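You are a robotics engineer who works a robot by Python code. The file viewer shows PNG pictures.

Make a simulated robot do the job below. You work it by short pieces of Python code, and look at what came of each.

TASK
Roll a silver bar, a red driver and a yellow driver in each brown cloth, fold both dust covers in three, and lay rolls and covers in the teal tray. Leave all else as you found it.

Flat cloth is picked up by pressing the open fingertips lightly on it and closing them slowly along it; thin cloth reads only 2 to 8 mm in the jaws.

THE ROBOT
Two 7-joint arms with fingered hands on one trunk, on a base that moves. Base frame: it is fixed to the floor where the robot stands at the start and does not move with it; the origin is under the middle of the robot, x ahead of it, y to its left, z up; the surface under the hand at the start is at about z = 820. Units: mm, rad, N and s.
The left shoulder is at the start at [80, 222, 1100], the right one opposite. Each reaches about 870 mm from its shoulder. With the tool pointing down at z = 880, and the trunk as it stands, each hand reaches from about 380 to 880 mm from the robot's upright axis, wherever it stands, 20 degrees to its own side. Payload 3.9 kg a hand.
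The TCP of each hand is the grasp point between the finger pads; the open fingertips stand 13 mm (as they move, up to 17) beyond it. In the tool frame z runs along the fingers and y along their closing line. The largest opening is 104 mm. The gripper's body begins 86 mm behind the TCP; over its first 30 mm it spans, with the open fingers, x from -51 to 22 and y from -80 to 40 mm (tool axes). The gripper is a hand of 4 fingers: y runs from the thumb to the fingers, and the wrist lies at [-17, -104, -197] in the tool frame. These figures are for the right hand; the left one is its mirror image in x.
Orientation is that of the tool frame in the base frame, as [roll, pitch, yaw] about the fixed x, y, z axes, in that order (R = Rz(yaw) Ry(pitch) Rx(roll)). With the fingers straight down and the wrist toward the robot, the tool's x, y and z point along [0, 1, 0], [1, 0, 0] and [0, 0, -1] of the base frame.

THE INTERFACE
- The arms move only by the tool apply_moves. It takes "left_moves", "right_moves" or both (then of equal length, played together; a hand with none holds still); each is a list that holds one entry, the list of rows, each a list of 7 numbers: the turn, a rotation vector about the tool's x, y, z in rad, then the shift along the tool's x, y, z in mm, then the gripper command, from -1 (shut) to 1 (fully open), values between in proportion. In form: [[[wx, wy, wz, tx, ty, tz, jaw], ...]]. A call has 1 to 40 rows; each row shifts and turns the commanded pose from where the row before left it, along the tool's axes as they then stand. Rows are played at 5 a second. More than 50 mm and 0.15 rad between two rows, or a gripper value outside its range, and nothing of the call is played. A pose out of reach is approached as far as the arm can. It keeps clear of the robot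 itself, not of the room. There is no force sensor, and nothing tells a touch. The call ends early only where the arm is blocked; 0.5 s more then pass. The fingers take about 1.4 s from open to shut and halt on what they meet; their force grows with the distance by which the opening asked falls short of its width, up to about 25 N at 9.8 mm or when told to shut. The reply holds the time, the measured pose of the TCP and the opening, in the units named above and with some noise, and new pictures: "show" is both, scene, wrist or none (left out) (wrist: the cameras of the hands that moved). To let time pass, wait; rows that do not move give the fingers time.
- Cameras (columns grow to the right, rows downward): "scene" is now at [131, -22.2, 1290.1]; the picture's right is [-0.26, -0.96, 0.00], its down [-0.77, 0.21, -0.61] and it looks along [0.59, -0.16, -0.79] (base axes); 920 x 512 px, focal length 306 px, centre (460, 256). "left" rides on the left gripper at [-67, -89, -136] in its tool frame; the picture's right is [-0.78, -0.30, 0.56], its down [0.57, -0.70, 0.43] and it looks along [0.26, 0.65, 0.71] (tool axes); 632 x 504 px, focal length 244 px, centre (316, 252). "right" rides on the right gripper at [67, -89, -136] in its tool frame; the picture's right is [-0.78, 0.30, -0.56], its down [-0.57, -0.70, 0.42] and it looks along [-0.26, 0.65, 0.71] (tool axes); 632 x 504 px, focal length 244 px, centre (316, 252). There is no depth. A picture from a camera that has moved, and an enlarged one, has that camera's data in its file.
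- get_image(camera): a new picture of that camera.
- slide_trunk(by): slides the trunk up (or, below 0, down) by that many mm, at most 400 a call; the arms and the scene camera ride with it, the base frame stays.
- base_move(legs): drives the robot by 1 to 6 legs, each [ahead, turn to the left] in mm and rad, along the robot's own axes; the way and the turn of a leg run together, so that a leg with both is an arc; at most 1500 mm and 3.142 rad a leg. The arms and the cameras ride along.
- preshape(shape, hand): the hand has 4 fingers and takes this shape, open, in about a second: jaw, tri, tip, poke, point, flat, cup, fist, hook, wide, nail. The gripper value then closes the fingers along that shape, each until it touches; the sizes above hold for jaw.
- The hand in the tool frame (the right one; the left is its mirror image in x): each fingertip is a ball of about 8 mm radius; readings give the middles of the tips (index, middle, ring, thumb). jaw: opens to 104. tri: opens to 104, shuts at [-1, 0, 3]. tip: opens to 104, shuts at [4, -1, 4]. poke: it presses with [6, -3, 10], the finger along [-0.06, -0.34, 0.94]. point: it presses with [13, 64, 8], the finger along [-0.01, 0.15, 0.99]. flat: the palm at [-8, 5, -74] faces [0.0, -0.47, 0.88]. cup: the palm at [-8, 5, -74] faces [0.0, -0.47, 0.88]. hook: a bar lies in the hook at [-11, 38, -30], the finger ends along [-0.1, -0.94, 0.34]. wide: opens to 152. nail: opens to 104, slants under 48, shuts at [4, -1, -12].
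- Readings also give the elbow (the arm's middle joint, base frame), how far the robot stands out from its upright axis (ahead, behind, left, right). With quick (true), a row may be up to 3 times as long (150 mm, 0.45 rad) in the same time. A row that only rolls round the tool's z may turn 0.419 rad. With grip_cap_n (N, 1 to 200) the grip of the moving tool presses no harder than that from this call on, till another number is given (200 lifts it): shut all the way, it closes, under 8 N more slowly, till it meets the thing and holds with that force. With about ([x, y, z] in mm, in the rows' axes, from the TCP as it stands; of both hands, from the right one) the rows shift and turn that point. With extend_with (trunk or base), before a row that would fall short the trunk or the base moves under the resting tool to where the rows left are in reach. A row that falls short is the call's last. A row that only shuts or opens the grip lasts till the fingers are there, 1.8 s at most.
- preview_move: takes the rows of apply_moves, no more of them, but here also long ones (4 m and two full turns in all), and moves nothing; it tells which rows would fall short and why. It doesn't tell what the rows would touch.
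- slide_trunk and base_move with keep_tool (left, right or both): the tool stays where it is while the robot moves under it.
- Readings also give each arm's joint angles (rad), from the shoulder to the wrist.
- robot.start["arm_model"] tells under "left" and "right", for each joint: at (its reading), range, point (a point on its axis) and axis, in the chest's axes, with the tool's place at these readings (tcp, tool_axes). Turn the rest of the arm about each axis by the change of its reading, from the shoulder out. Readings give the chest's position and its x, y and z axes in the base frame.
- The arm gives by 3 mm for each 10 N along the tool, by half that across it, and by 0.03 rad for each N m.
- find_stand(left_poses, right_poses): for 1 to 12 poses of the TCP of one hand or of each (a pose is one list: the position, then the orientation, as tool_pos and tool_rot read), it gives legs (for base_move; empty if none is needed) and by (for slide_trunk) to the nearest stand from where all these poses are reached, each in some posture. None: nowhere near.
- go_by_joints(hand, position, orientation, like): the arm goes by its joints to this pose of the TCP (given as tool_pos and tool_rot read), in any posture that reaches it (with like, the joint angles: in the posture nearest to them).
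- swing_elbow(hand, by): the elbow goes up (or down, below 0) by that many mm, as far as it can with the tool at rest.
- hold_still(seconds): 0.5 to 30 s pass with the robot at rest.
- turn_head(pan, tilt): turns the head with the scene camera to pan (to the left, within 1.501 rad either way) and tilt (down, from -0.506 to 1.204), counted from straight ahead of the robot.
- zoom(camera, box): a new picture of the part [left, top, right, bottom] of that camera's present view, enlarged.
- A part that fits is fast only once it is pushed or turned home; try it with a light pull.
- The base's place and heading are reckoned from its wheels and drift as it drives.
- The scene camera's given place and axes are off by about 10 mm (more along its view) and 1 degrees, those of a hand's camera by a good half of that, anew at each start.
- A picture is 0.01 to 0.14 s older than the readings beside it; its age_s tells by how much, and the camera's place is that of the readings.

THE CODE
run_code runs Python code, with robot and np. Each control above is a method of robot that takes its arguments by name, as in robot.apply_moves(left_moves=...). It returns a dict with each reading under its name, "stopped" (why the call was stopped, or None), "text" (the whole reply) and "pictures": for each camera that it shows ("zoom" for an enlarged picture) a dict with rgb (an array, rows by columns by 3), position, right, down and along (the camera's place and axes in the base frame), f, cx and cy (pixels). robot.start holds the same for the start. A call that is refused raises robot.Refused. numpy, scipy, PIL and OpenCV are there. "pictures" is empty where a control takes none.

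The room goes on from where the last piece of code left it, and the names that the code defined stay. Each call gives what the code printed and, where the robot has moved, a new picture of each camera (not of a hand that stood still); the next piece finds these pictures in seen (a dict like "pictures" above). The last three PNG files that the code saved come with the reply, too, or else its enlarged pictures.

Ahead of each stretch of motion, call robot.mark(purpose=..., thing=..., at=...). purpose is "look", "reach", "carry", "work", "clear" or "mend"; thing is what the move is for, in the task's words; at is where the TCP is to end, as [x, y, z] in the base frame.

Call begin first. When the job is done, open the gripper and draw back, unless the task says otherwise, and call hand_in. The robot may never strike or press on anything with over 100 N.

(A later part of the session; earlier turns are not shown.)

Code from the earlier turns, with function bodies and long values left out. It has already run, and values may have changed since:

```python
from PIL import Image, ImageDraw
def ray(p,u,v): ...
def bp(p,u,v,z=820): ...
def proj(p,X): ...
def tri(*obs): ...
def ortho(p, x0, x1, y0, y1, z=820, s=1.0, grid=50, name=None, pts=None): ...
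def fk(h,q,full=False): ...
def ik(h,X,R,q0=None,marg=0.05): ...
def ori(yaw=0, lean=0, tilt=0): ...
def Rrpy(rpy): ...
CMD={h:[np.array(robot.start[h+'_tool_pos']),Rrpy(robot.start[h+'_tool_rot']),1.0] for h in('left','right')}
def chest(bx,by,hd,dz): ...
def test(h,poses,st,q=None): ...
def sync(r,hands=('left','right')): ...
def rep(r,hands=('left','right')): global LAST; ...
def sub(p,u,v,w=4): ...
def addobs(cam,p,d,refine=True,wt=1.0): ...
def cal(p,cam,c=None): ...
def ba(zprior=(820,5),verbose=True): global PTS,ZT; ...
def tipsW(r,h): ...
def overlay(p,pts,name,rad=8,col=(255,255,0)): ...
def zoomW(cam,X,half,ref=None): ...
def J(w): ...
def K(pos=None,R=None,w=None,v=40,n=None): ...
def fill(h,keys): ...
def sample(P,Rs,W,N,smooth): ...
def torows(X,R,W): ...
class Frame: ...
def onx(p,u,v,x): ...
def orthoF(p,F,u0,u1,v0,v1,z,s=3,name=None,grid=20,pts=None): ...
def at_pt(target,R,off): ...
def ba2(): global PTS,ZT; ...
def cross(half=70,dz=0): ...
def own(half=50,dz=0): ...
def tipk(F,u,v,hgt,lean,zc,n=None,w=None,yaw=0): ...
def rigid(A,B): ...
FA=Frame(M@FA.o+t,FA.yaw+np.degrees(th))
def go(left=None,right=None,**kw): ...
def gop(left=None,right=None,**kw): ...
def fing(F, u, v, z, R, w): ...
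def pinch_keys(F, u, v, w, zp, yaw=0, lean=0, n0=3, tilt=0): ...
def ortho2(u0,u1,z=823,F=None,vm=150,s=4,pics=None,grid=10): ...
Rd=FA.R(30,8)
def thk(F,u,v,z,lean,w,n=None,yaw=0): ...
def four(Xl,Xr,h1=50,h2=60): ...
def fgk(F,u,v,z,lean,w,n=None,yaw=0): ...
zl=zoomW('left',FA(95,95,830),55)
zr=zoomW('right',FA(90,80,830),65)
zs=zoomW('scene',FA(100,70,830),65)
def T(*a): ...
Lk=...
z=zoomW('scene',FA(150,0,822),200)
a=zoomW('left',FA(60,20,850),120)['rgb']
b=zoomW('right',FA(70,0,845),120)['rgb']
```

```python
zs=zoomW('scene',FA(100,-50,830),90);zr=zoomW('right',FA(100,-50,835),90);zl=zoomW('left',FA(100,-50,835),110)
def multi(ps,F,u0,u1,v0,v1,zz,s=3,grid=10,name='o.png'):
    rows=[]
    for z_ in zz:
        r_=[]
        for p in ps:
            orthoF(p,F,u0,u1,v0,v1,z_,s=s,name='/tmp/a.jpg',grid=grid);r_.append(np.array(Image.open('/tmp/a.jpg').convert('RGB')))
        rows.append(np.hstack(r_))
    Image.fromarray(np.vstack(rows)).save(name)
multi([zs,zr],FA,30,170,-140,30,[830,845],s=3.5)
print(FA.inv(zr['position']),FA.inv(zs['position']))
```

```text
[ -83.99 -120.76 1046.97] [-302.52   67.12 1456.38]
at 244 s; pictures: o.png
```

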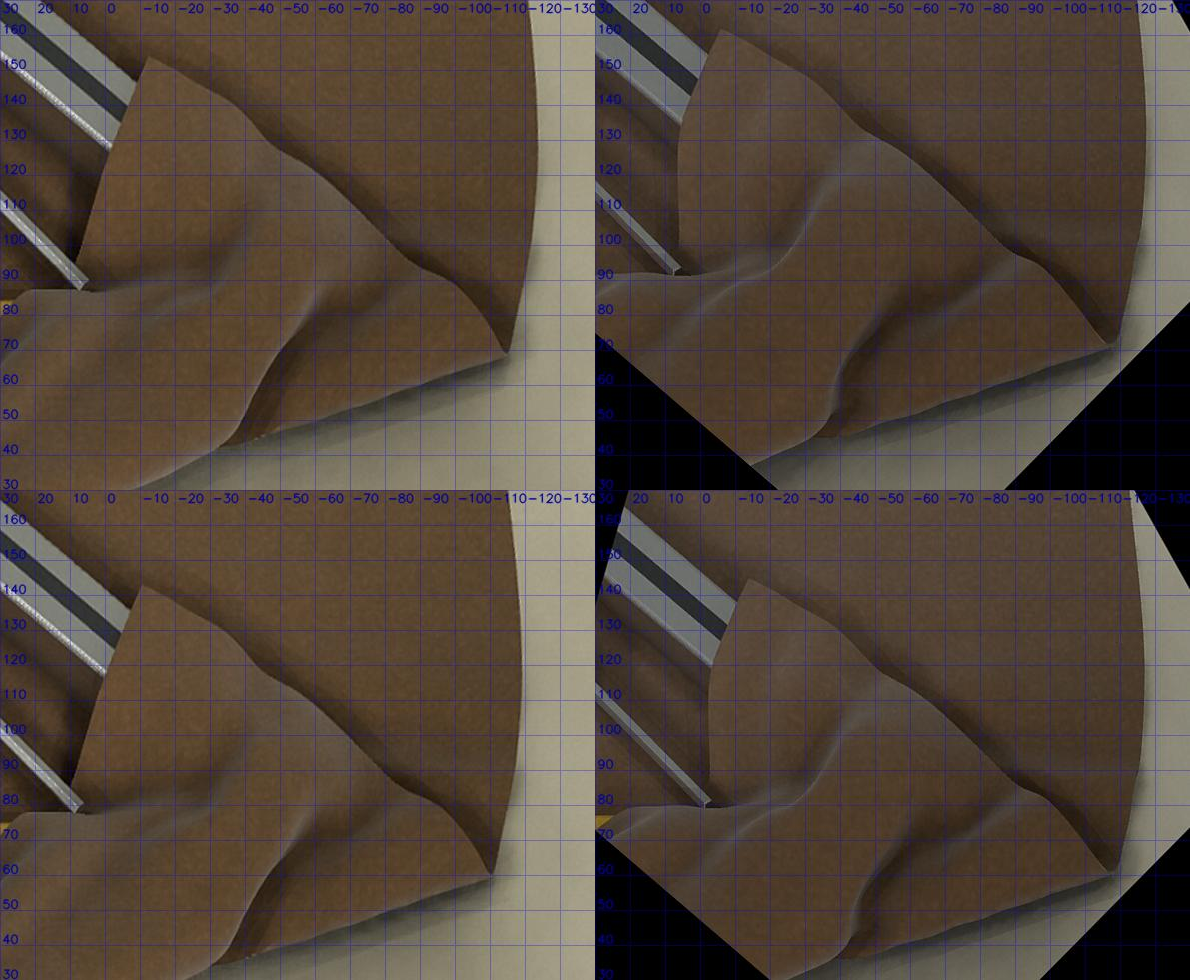

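```python
robot.mark(purpose='mend',thing='brown cloth',at=list(FA(88,-76,850)))
Rk=[fgk(FA,135,-110,890,10,40,3),fgk(FA,132,-78,858,20,36,3),fgk(FA,131,-78,831.5,22,36,3),fgk(FA,100,-78,832,24,24,4),fgk(FA,92,-78,840,20,12,2),fgk(FA,88,-78,846,16,2,2),K(w=0,n=1)]
r=gop(right=Rk,grip_cap_n=15)
r=gop(right=[K(FA(72,-88,875),FA.R(0,10),n=4)])
z=zoomW('scene',FA(150,0,822),200)
orthoF(z,FA,-50,320,-170,170,832,s=2.5,name='s.png')
a=zoomW('left',FA(70,-30,850),120)['rgb'];b=zoomW('right',FA(70,-50,855),90)['rgb']
Image.fromarray(np.hstack([a,b])).save('x.png')
```

```text
t 248.1 stopped None chest [-97.6, 7.8, 1276.7]
  right [ 388.4 -210.7  853.5] d [0.27 0.86 1.17] dR [ 0.2 -0.1 -0.2] w 8.5 elb [29.1, -379.0, 1046.8] q [0.297, 0.602, -0.703, 1.871, 0.379, -1.415, 0.85]
    tips [[7.9, 10.2, 2.7], [-11.1, 9.7, 2.3], [-30.2, 8.5, 0.0], [0.1, -4.3, -0.8]] z [848.1, 848.6, 851.1, 855.4]
t 250.7 stopped None chest [-97.5, 7.9, 1276.7]
  right [ 379.5 -219.3  876.7] d [1.16 0.96 1.7 ] dR [-0.  -0.1 -0.2] w 3.2 elb [4.0, -392.0, 1048.1] q [0.222, 0.658, -0.682, 2.002, 0.29, -1.388, 0.876]
    tips [[7.4, 9.0, 3.9], [-9.9, 8.3, 2.6], [-30.0, 3.9, 0.3], [-1.4, -3.3, 0.1]] z [871.3, 872.7, 875.7, 877.2]
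at 251 s; pictures: scene, right, s.png, x.png
```

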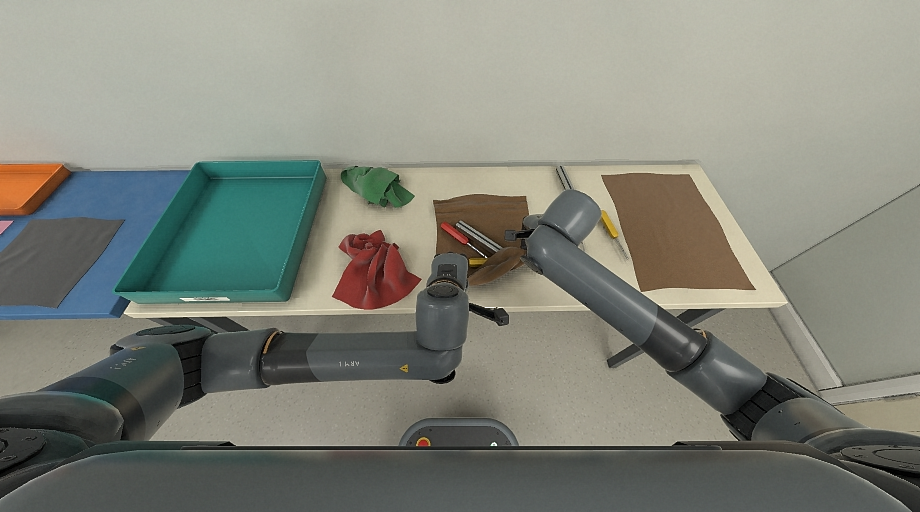

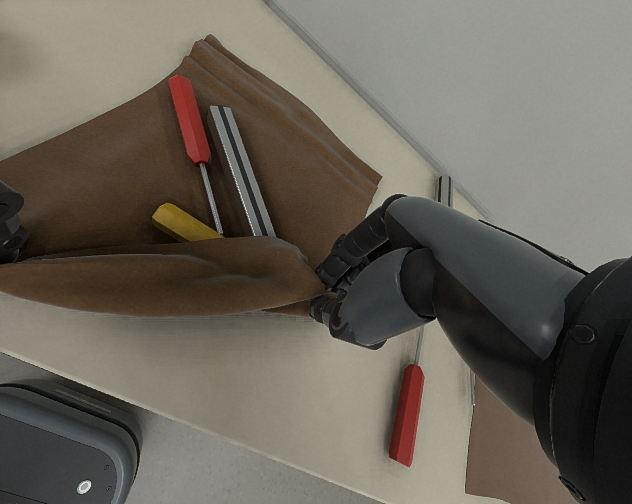

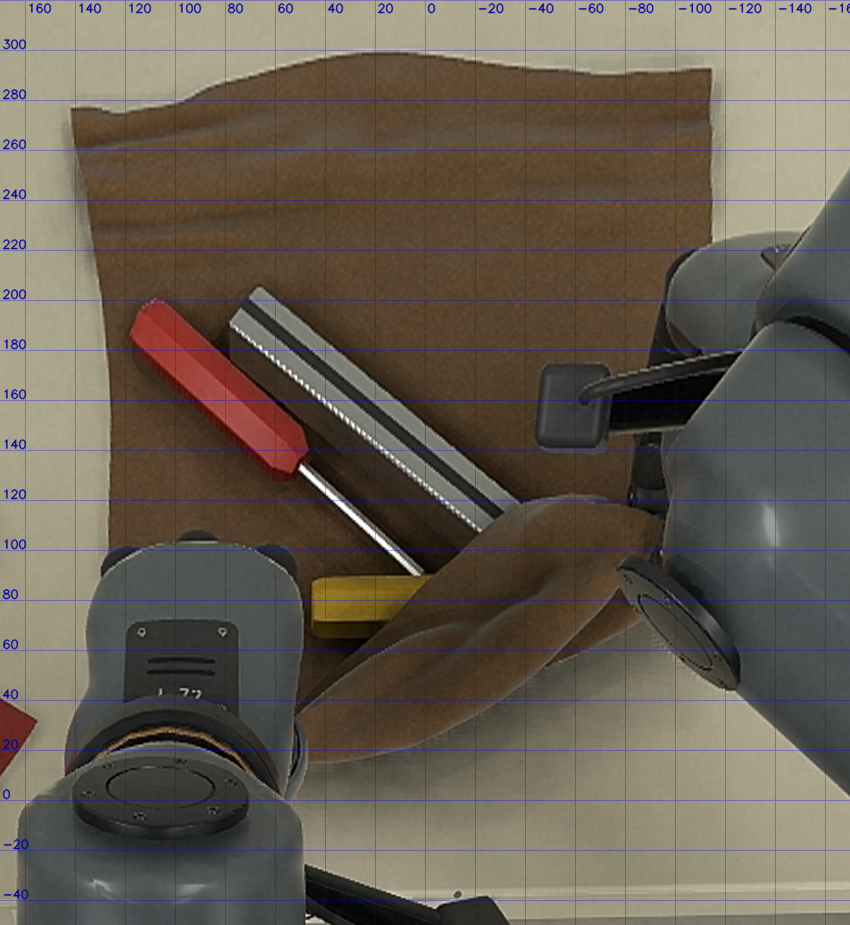

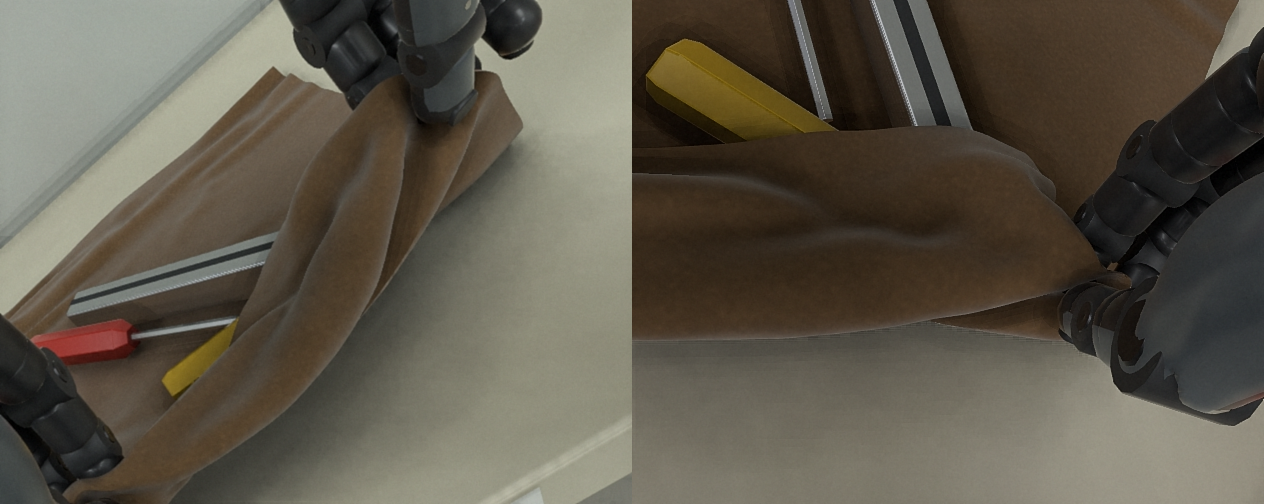

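```python
robot.mark(purpose='mend',thing='brown cloth',at=list(FA(5,-122,875)))
r=gop(right=[K(FA(40,-112,888),FA.R(0,3),n=3),K(FA(8,-122,876),FA.R(4,-8),n=4)],left=[K(FA(-5,78,872),n=3),K(FA(-18,78,868),n=4)])
z=zoomW('scene',FA(150,0,822),200)
orthoF(z,FA,-50,320,-170,170,832,s=2.5,name='s.png')
a=zoomW('left',FA(20,-50,850),110)['rgb'];b=zoomW('right',FA(20,0,855),110)['rgb']
Image.fromarray(np.hstack([a,b])).save('x.png')
```

```text
t 252.5 stopped None chest [-98.3, 8.2, 1276.7]
  left [311.9 -42.6 868. ] d [-0.94  0.56  0.  ] dR [ 0.1 -0.2 -0. ] w 6.9 elb [159.0, 338.0, 1059.1] q [0.456, 0.642, -1.436, 2.07, -0.309, -1.477, 1.621]
    tips [[-7.6, 9.8, 2.8], [10.7, 7.8, 2.8], [30.4, 4.9, 0.9], [0.4, -3.9, -0.2]] z [867.0, 866.7, 868.1, 867.5]
  right [ 310.5 -243.4  877.2] d [0.34 1.42 1.2 ] dR [-0.2  0.  -0.2] w 3.0 elb [-126.0, -414.0, 1068.0] q [-0.22, 0.819, -0.641, 2.239, -0.152, -0.983, 0.962]
    tips [[6.8, 7.8, 4.4], [-9.9, 8.3, 2.6], [-30.0, 3.9, 0.3], [-1.4, -3.3, 0.1]] z [873.9, 875.8, 877.5, 876.6]
at 253 s; pictures: scene, right, left, s.png, x.png
```

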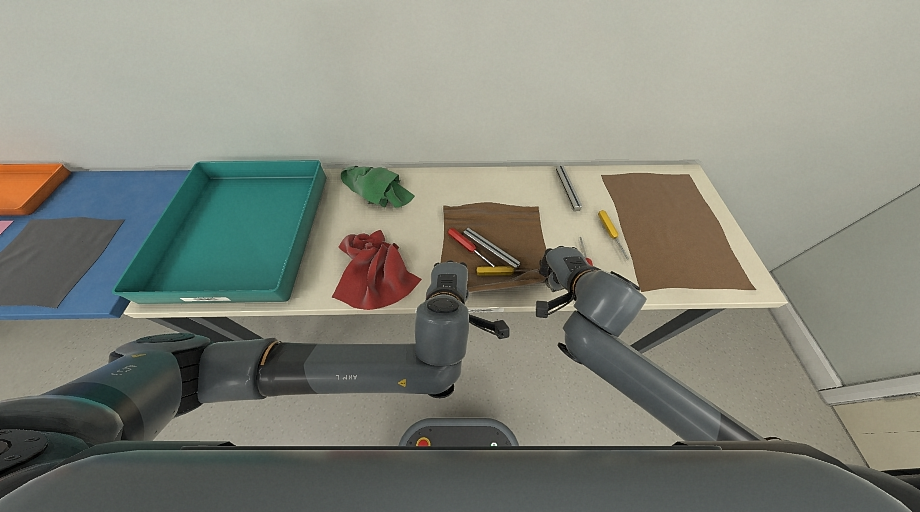

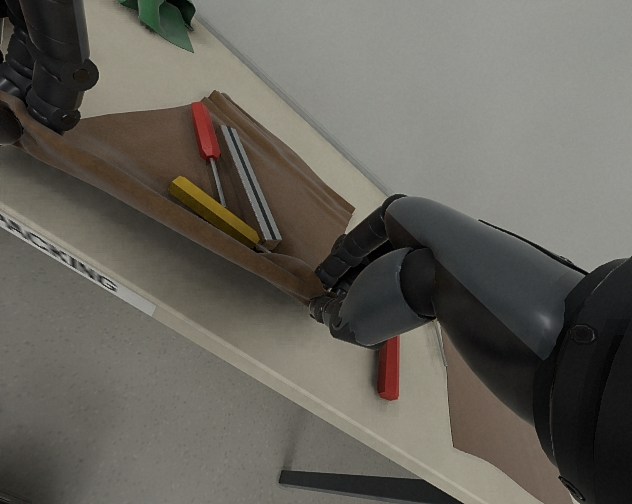

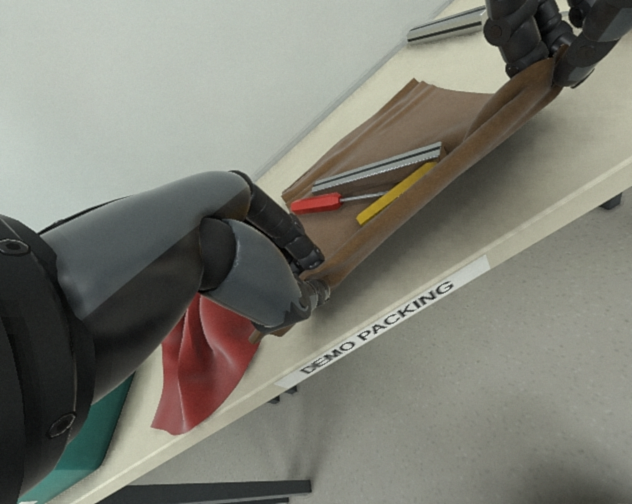

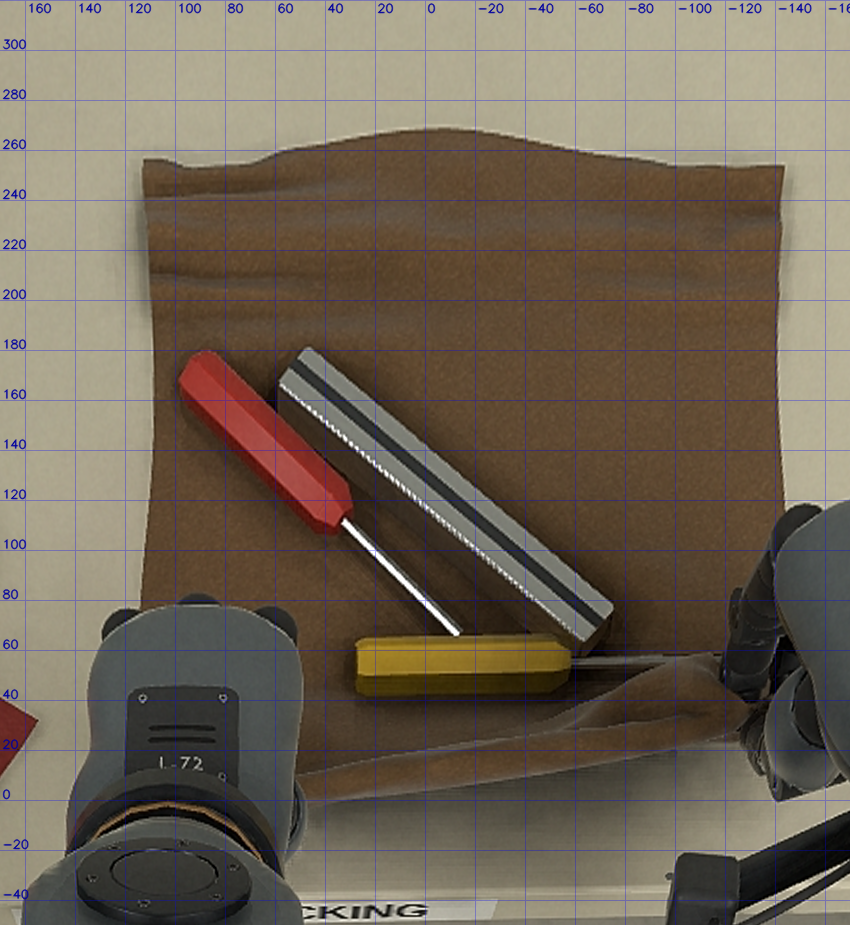

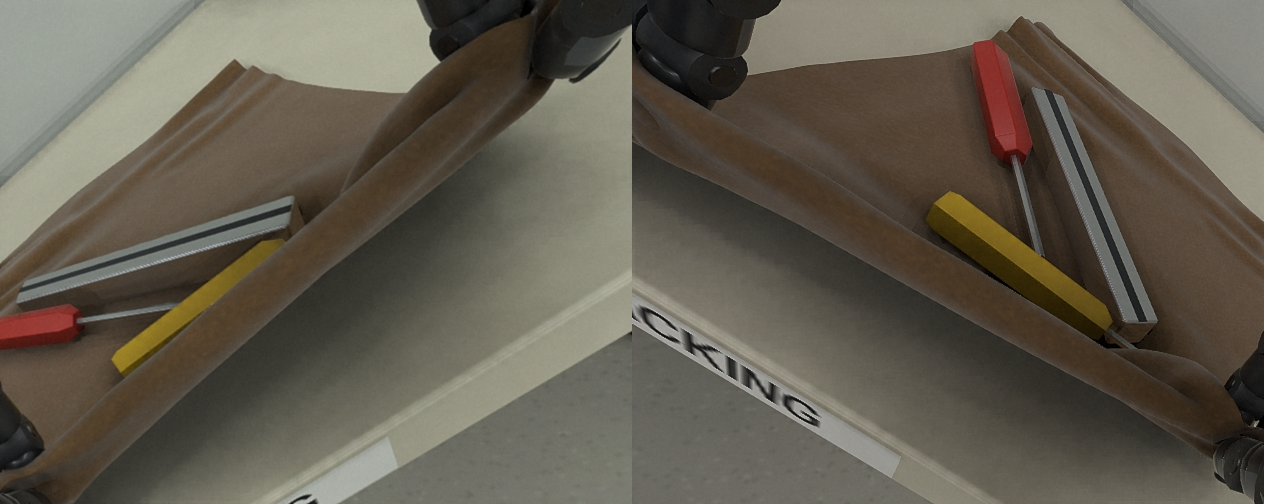

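```python
robot.mark(purpose='mend',thing='brown cloth',at=list(FA(-42,82,840)))
r=gop(left=[K(FA(-44,84,842),FA.R(0,-10),n=4),K(FA(-46,84,845),w=26,n=2),K(FA(-48,100,890),FA.R(0,-15),40,n=3)],
      right=[K(FA(-24,-118,846),FA.R(4,-10),n=4),K(FA(-26,-118,849),w=26,n=2),K(FA(-36,-135,895),FA.R(4,-15),40,n=3)])
z=zoomW('scene',FA(120,0,822),200)
orthoF(z,FA,-80,300,-170,170,832,s=2.5,name='s.png')
a=zoomW('left',FA(0,20,830),120)['rgb'];b=zoomW('right',FA(10,-60,830),110)['rgb']
Image.fromarray(np.hstack([a,b])).save('x.png')
```

```text
t 255.0 stopped None chest [-97.8, 8.1, 1277.2]
  left [285.1 -16.3 890. ] d [-1.17  0.82  0.  ] dR [ 0.3 -0.1 -0.1] w 36.6 elb [144.8, 366.2, 1068.0] q [0.41, 0.742, -1.506, 2.197, -0.473, -1.525, 1.669]
    tips [[-8.4, 26.7, 5.0], [10.1, 26.2, 4.2], [32.9, 27.4, 1.7], [0.1, -28.8, 3.1]] z [892.1, 892.8, 895.7, 879.5]
  right [ 265.5 -249.6  896.8] d [0.74 1.84 1.8 ] dR [-0.1 -0.1 -0.1] w 37.7 elb [-195.0, -408.1, 1096.0] q [-0.489, 0.859, -0.569, 2.344, -0.417, -0.808, 1.066]
    tips [[9.2, 27.9, 3.6], [-11.5, 28.2, 3.5], [-32.2, 27.5, 1.0], [0.3, -28.9, 2.7]] z [900.6, 900.8, 903.1, 886.7]
at 257 s; pictures: scene, right, left, s.png, x.png
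```

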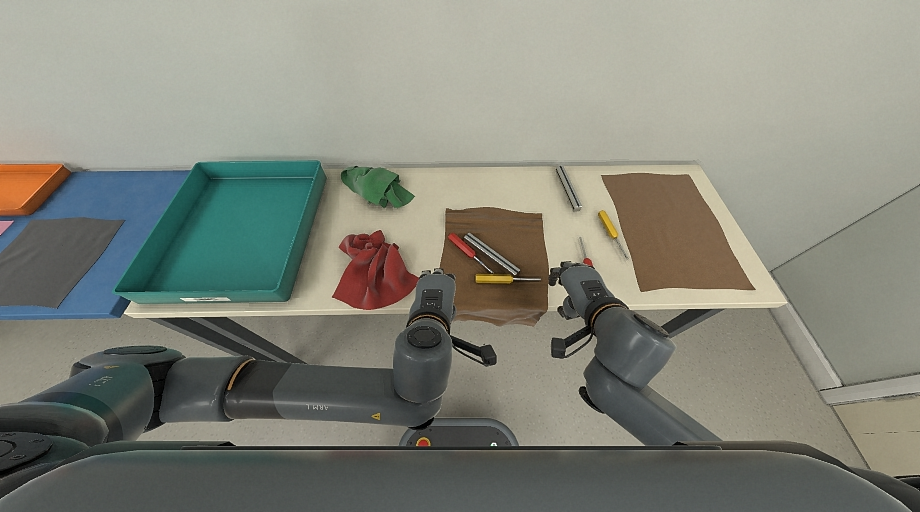

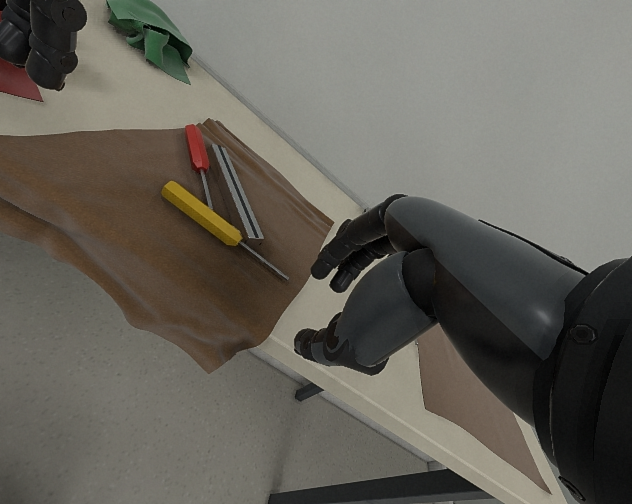

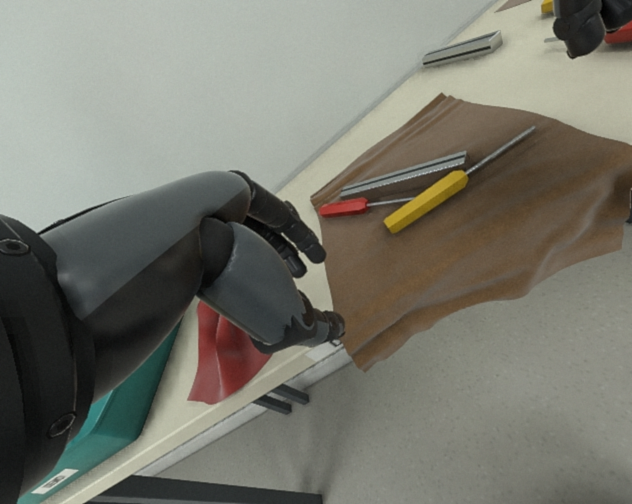

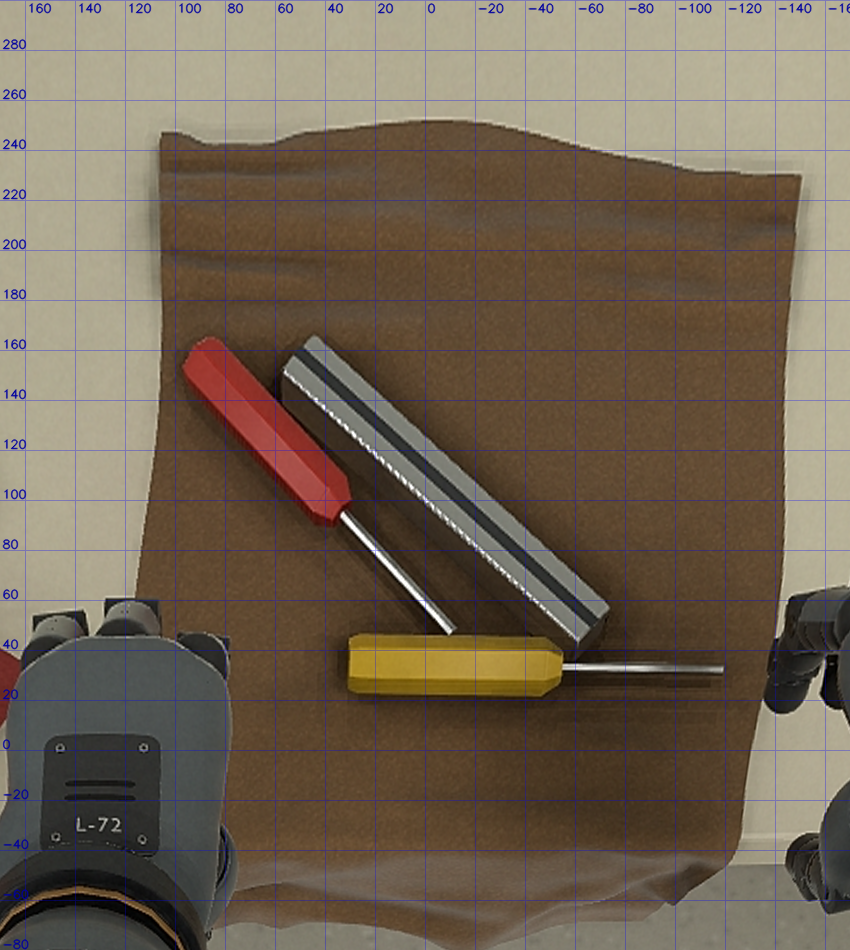

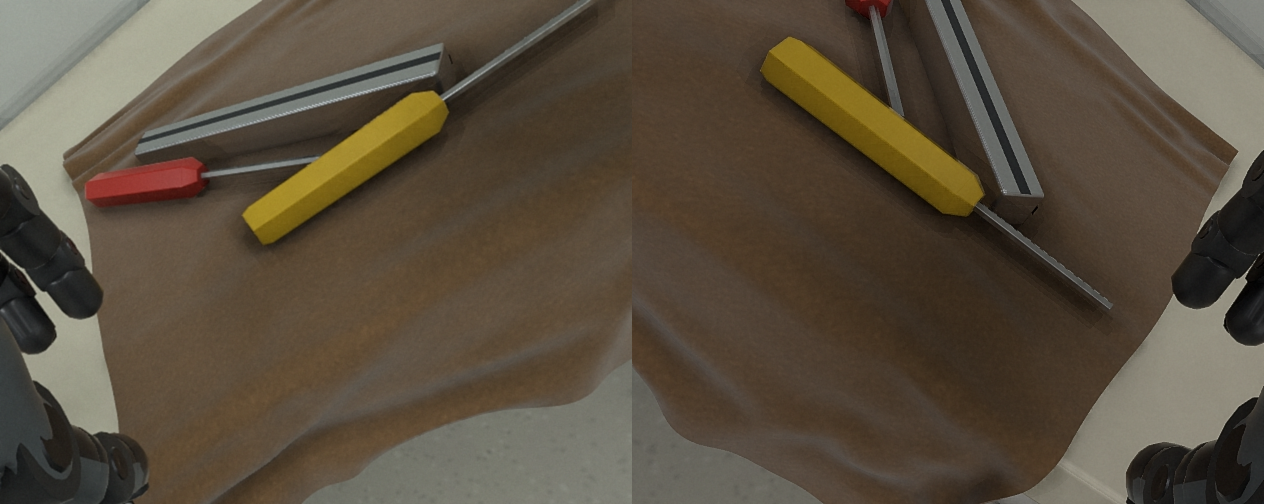

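```python
robot.mark(purpose='mend',thing='brown cloth',at=list(fing(FA,296,0,837,Rd,30)))
Rd=FA.R(22,6)
Rk=[K(FA(110,-90,905),FA.R(14,0),30,n=4),K(fing(FA,230,-6,866,Rd,30),Rd,30,n=3),K(fing(FA,232,-6,840,Rd,30),n=2),K(fing(FA,232,-6,834.5,Rd,30),n=1),K(n=1),K(fing(FA,296,0,835.5,Rd,30),n=8)]
r=gop(right=Rk)
z=zoomW('scene',FA(130,0,822),220)
orthoF(z,FA,-90,350,-170,170,822,s=2.2,name='s.png')
Image.fromarray(robot.get_image(camera='left')['pictures']['left']['rgb']).save('l.png')
```

```text
t 261.3 stopped None chest [-98.2, 8.4, 1276.2]
  right [ 591.3 -168.5  839.4] d [1.02 1.97 3.9 ] dR [ 0.3 -0.3 -0.1] w 31.7 elb [180.0, -293.1, 1112.9] q [0.864, 0.328, -0.883, 0.956, 0.71, -0.869, 0.337]
    tips [[9.3, 24.5, 3.8], [-10.7, 22.6, 2.8], [-31.6, 22.8, 0.4], [-0.2, -23.4, 2.7]] z [833.3, 834.4, 836.7, 839.0]
at 262 s; pictures: scene, right, s.png, l.png
```

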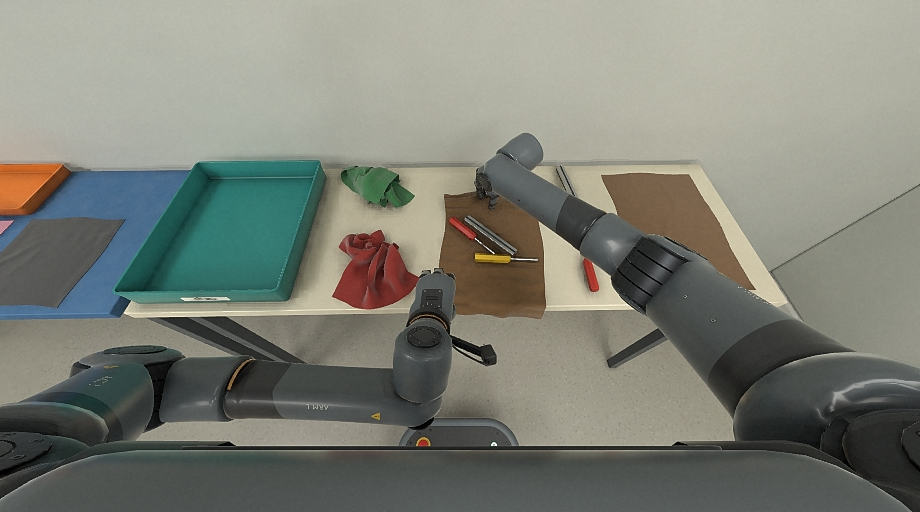

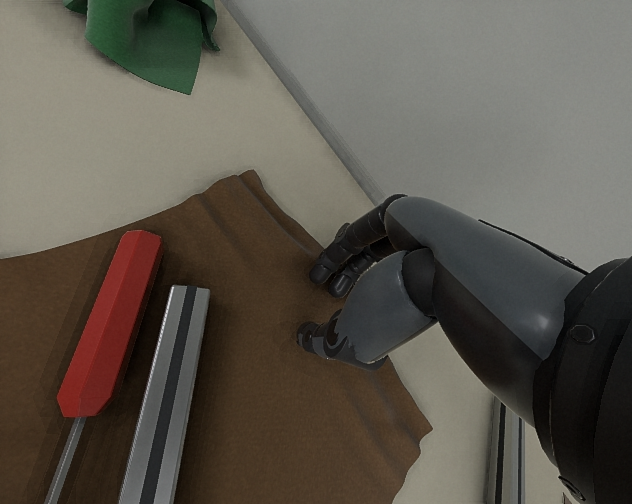

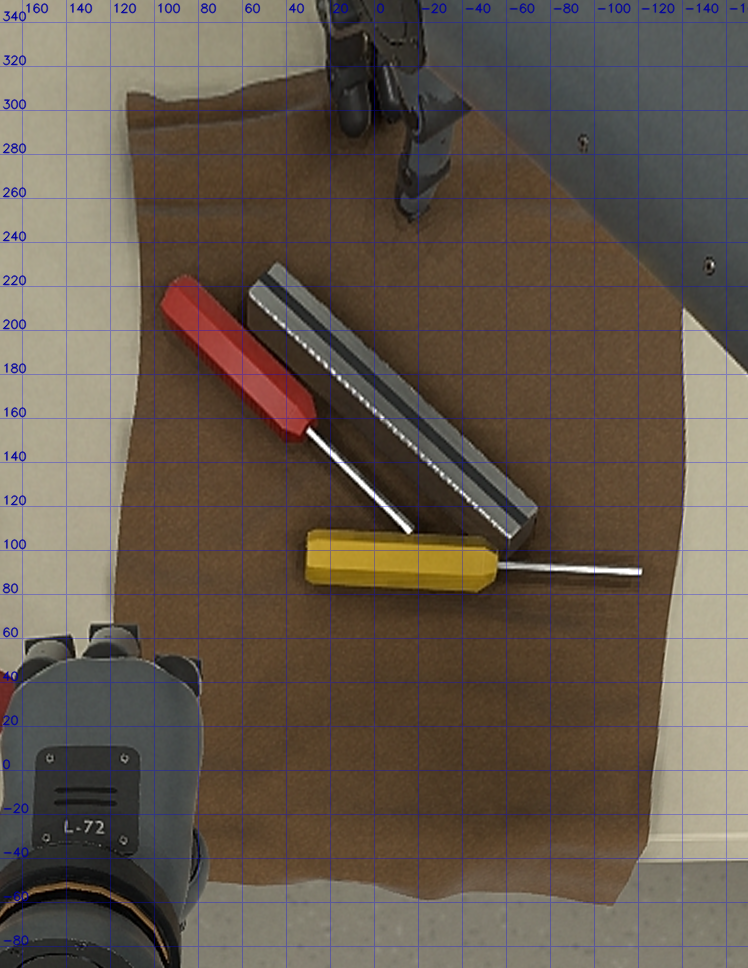

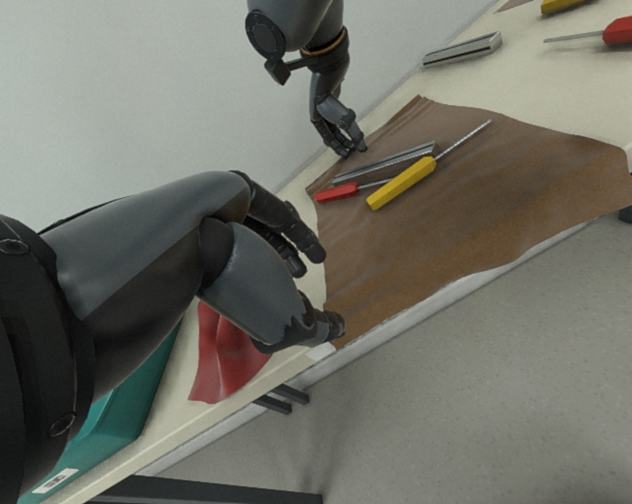

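```python
robot.mark(purpose='mend',thing='silver bar',at=list(FA(154,-9,880)))
r=gop(right=[K(CMD['right'][0]+[-4,-4,35],n=2),K(FA(170,-230,930),FA.R(20,0),40,n=5),K(n=1)],
      left=[K(FA(-20,95,895),FA.R(-8,-11),n=2),K(FA(90,45,905),FA.R(-30,-3),36,n=4),K(FA(154,-9,880),FA.R(-44,0),32,n=3)])
FL=Frame(FA(154,-9,0)[:2],FA.yaw-44)
zl=zoomW('left',FA(150,0,835),100);zr=zoomW('right',FA(150,0,835),110)
multi([zl,zr],FL,-90,60,-100,130,[833,843],s=2.7)
```

```text
t 265.8 stopped None chest [-97.6, 8.1, 1277.4]
  left [ 469.9 -152.9  878.9] d [-0.83  0.81 -1.1 ] dR [ 0.3 -0.1 -0.1] w 31.5 elb [280.1, 250.1, 1160.0] q [1.04, 0.513, -1.421, 1.518, 0.716, -0.745, 0.719]
    tips [[-8.6, 24.5, 4.4], [10.2, 24.0, 4.1], [32.2, 23.4, 1.1], [-0.6, -25.1, 2.6]] z [874.4, 874.8, 877.9, 876.4]
  right [ 455.4 -374.3  930.5] d [0.23 0.45 0.5 ] dR [-0.3  0.   0.2] w 40.5 elb [10.1, -471.0, 1140.1] q [0.339, 1.042, -0.522, 1.808, 0.902, -0.92, 0.265]
    tips [[9.4, 26.1, 3.4], [-10.7, 27.0, 4.4], [-32.2, 27.9, 0.8], [0.0, -27.9, 2.4]] z [927.0, 926.1, 929.8, 928.1]
at 266 s; pictures: scene, right, left, o.png
```

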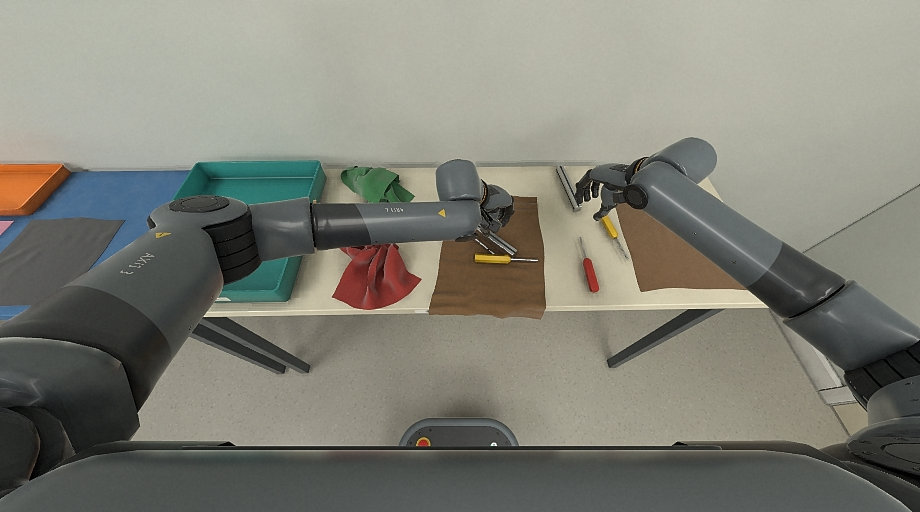

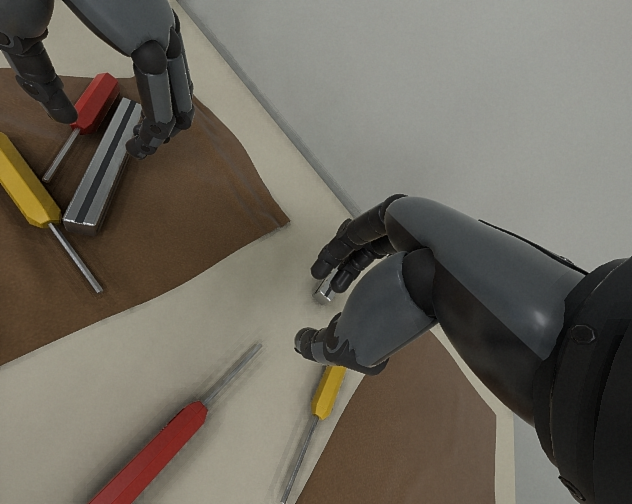

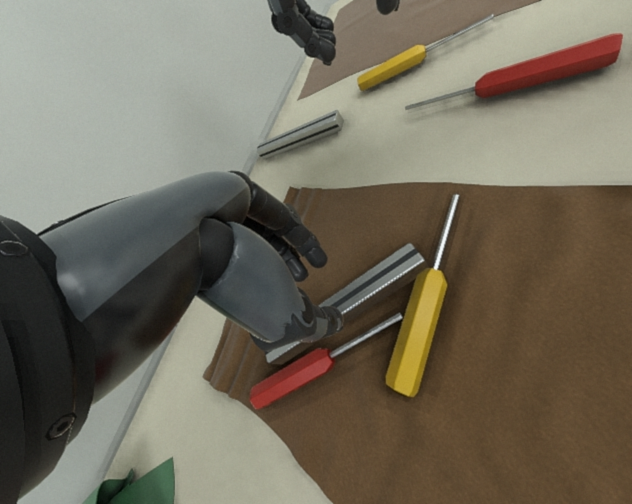

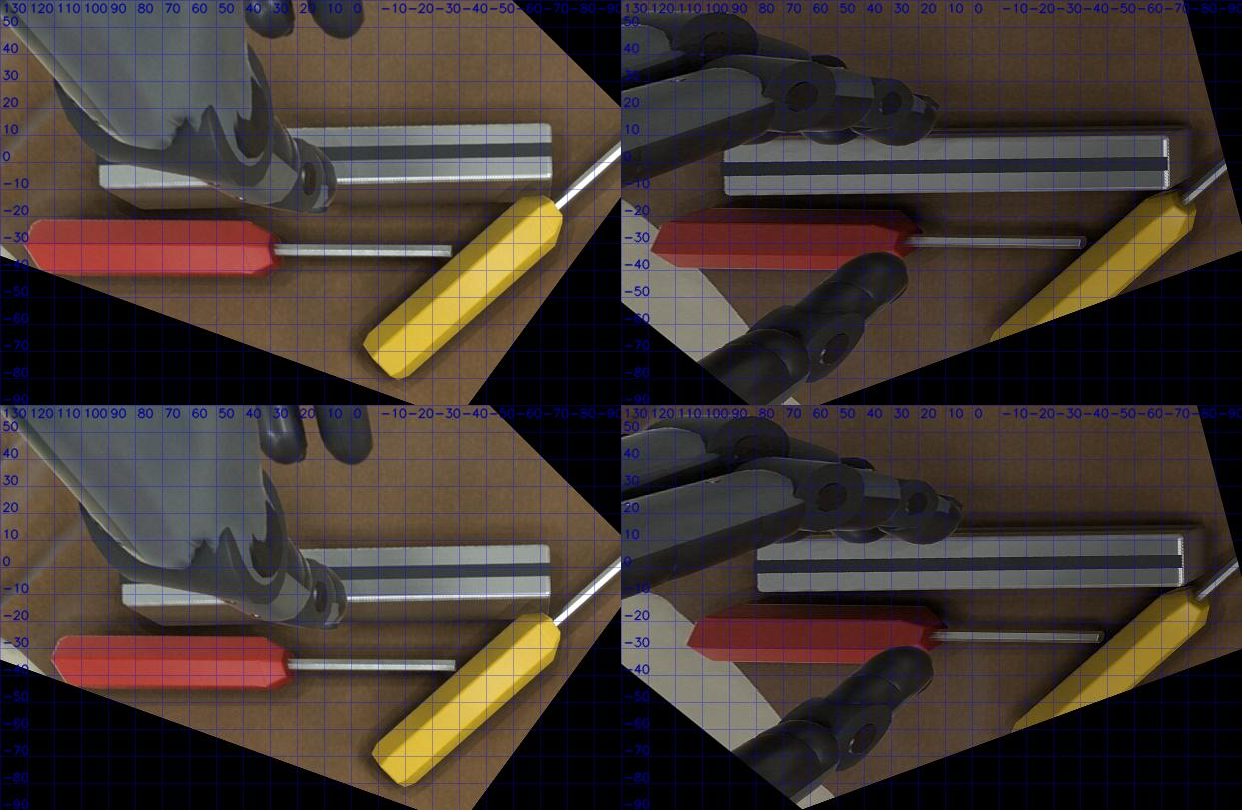

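```python
FC=Frame(FA(0,-3,0)[:2],FA.yaw-4)
robot.mark(purpose='reach',thing='silver bar',at=list(FL(-0.5,5,836.5)))
r=gop(left=[K(FL(0,5,855),FL.R(1,0),30,n=2),K(FL(-0.5,5,836.5),n=3),K(w=18,n=3),K(w=0,n=1)],grip_cap_n=10)
robot.mark(purpose='carry',thing='silver bar',at=list(FC(42,0,848)))
r=gop(left=[K(FL(2,6,872),n=3),K(FA(95,-6,878),FA.R(-26,0),n=3),K(FC(42,0,852),FC.R(-4,0),n=4)])
zl=zoomW('left',FC(60,0,840),110);zs=zoomW('scene',FC(80,0,835),130)
multi([zl,zs],FC,-20,170,-140,140,[829.5,855],s=2.2)
```

```text
t 268.9 stopped None chest [-97.3, 7.8, 1277.3]
  left [ 473.7 -149.3  835.4] d [-0.68  0.95 -1.1 ] dR [ 0.4 -0.  -0.3] w 20.0 elb [270.1, 238.9, 1139.0] q [0.981, 0.452, -1.442, 1.398, 0.665, -0.674, 0.712]
    tips [[-7.5, 15.6, 3.8], [10.8, 17.2, 4.0], [31.6, 15.4, 1.2], [0.4, -15.6, 1.6]] z [831.5, 831.4, 834.3, 833.9]
t 271.4 stopped None chest [-97.7, 7.5, 1277.4]
  left [ 359.3 -134.1  850.7] d [-0.91  0.65 -1.3 ] dR [ 0.1 -0.1  0.1] w 20.0 elb [224.9, 255.1, 1084.1] q [0.745, 0.426, -1.431, 1.768, 0.126, -1.335, 1.51]
    tips [[-7.5, 15.6, 3.8], [10.8, 17.2, 4.0], [31.0, 15.0, 0.2], [0.4, -15.6, 1.6]] z [846.9, 846.7, 850.6, 849.1]
at 271 s; pictures: scene, left, o.png
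```

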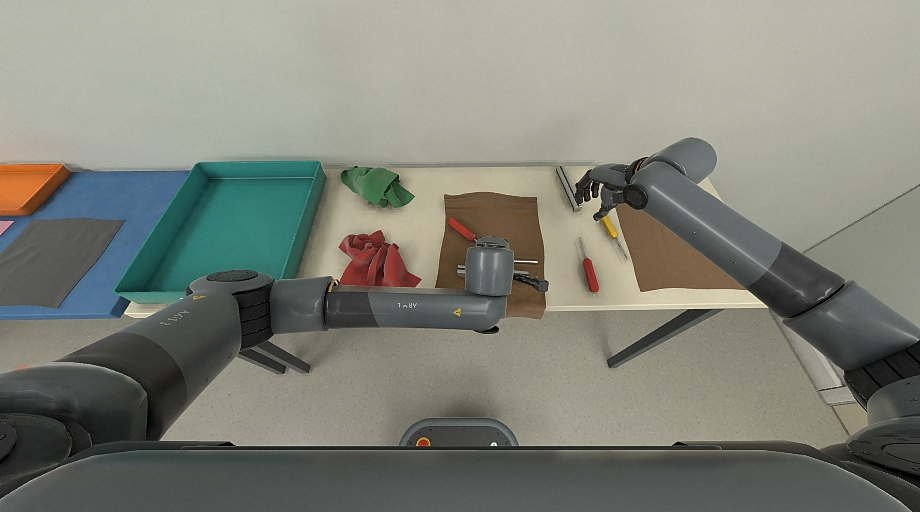

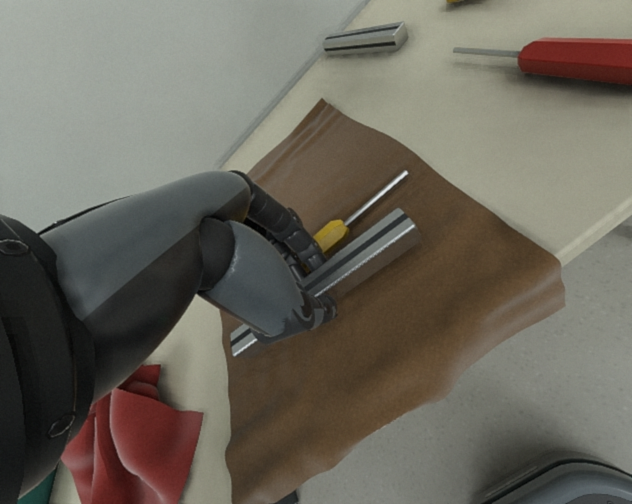

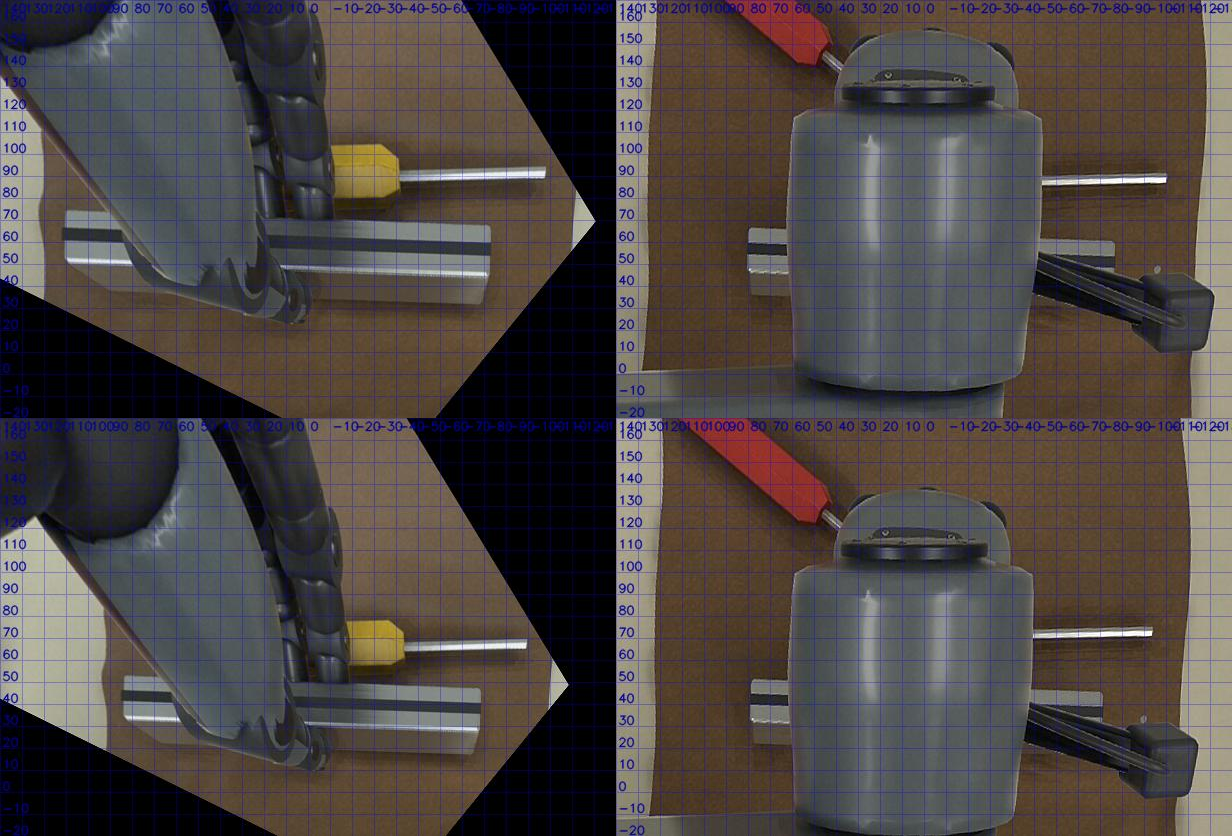

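```python
robot.mark(purpose='carry',thing='silver bar',at=list(FC(29,0,837)))
r=gop(left=[K(FC(29,0,837),FC.R(-2,0),n=4),K(w=30,n=2)],quiet=True)
robot.mark(purpose='reach',thing='yellow driver',at=list(FC(87,4,837)))
r=gop(left=[K(FC(32,0,868),n=2),K(FC(86,4,866),FC.R(0,5),30,n=3)])
zl=zoomW('left',FC(90,0,835),110);zr=zoomW('right',FC(100,0,835),130)
multi([zl,zr],FC,0,220,-130,130,[830.5],s=2.4)
```

```text
t 275.2 stopped None chest [-97.3, 7.6, 1277.6]
  left [ 403.2 -139.5  864.9] d [-0.86  0.61 -1.1 ] dR [ 0.1 -0.  -0.2] w 30.6 elb [238.0, 234.0, 1095.0] q [0.81, 0.372, -1.321, 1.646, 0.305, -1.349, 1.424]
    tips [[-9.8, 22.2, 3.1], [11.2, 23.1, 3.3], [31.1, 23.6, 1.0], [0.4, -23.3, 3.1]] z [859.9, 859.6, 861.9, 863.9]
at 275 s; pictures: scene, left, o.png
```

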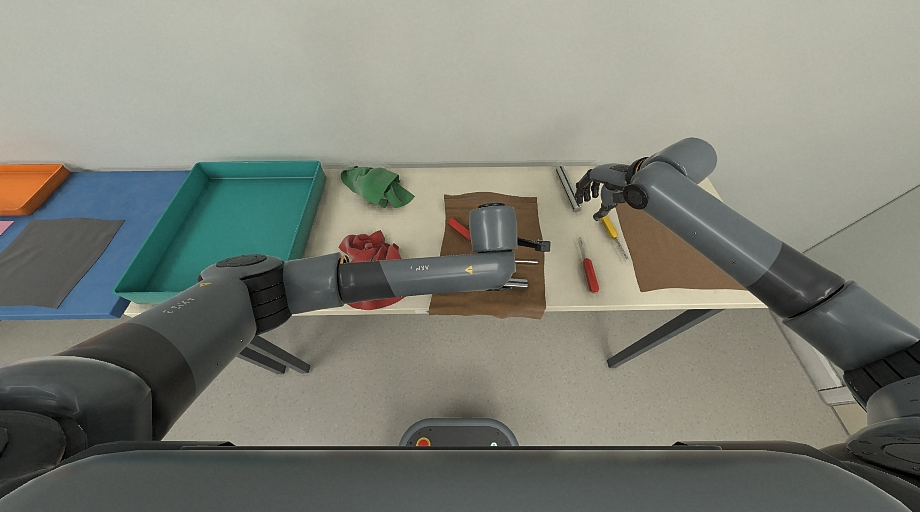

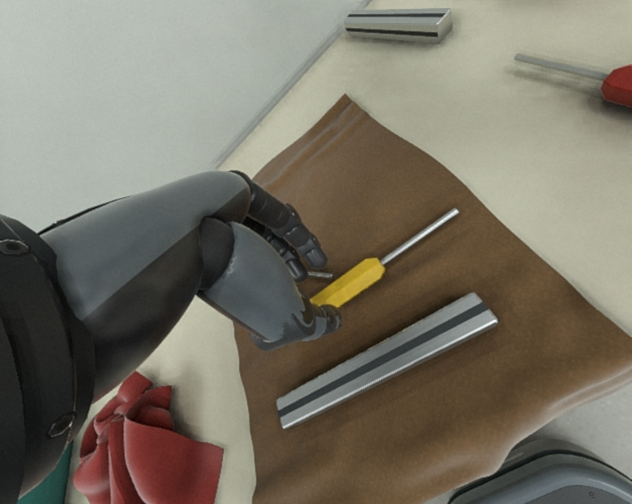

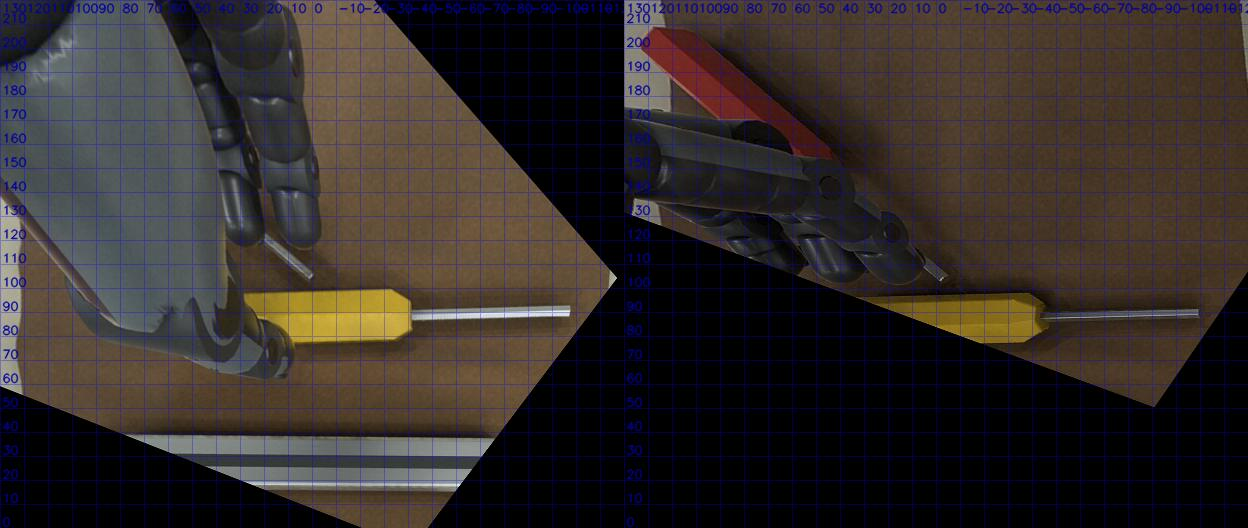

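```python
robot.mark(purpose='reach',thing='red driver',at=list(FL(-30,68,835)))
r=gop(left=[K(FL(-30,66,864),FL.R(0,0),36,n=5),K(FL(-30,68,835),n=3),K(w=22,n=3),K(w=14,n=2),K(w=0,n=1)],grip_cap_n=8)
robot.mark(purpose='carry',thing='red driver',at=list(FC(143,28,848)))
r=gop(left=[K(FL(-28,66,862),n=3),K(FC(143,28,852),FC.R(-3,0),n=5)])
zl=zoomW('left',FC(130,0,840),110);zr=zoomW('right',FC(130,0,840),130)
multi([zl,zr],FC,0,220,-130,130,[847],s=2.4)
```

```text
t 279.5 stopped None chest [-97.6, 7.8, 1277.1]
  left [505.1 -87.1 834. ] d [-0.94  1.21 -1.  ] dR [ 0.3 -0.  -0. ] w 21.4 elb [266.3, 279.0, 1146.0] q [0.949, 0.586, -1.395, 1.429, 0.787, -0.613, 0.534]
    tips [[-8.2, 17.7, 3.7], [10.8, 17.8, 2.5], [30.3, 15.1, 0.0], [-0.8, -15.7, 2.1]] z [830.2, 831.5, 834.0, 832.0]
t 281.5 stopped None chest [-97.6, 7.1, 1277.7]
  left [ 463.8 -128.6  851.4] d [-1.04  0.07 -0.6 ] dR [-0.1 -0.2 -0. ] w 21.4 elb [239.2, 237.0, 1096.9] q [0.808, 0.386, -1.295, 1.497, 0.243, -1.154, 1.342]
    tips [[-8.2, 17.7, 3.7], [10.8, 17.8, 2.5], [31.5, 15.3, 0.5], [0.3, -15.5, 2.3]] z [847.8, 849.0, 851.0, 849.0]
at 282 s; pictures: scene, left, o.png
```

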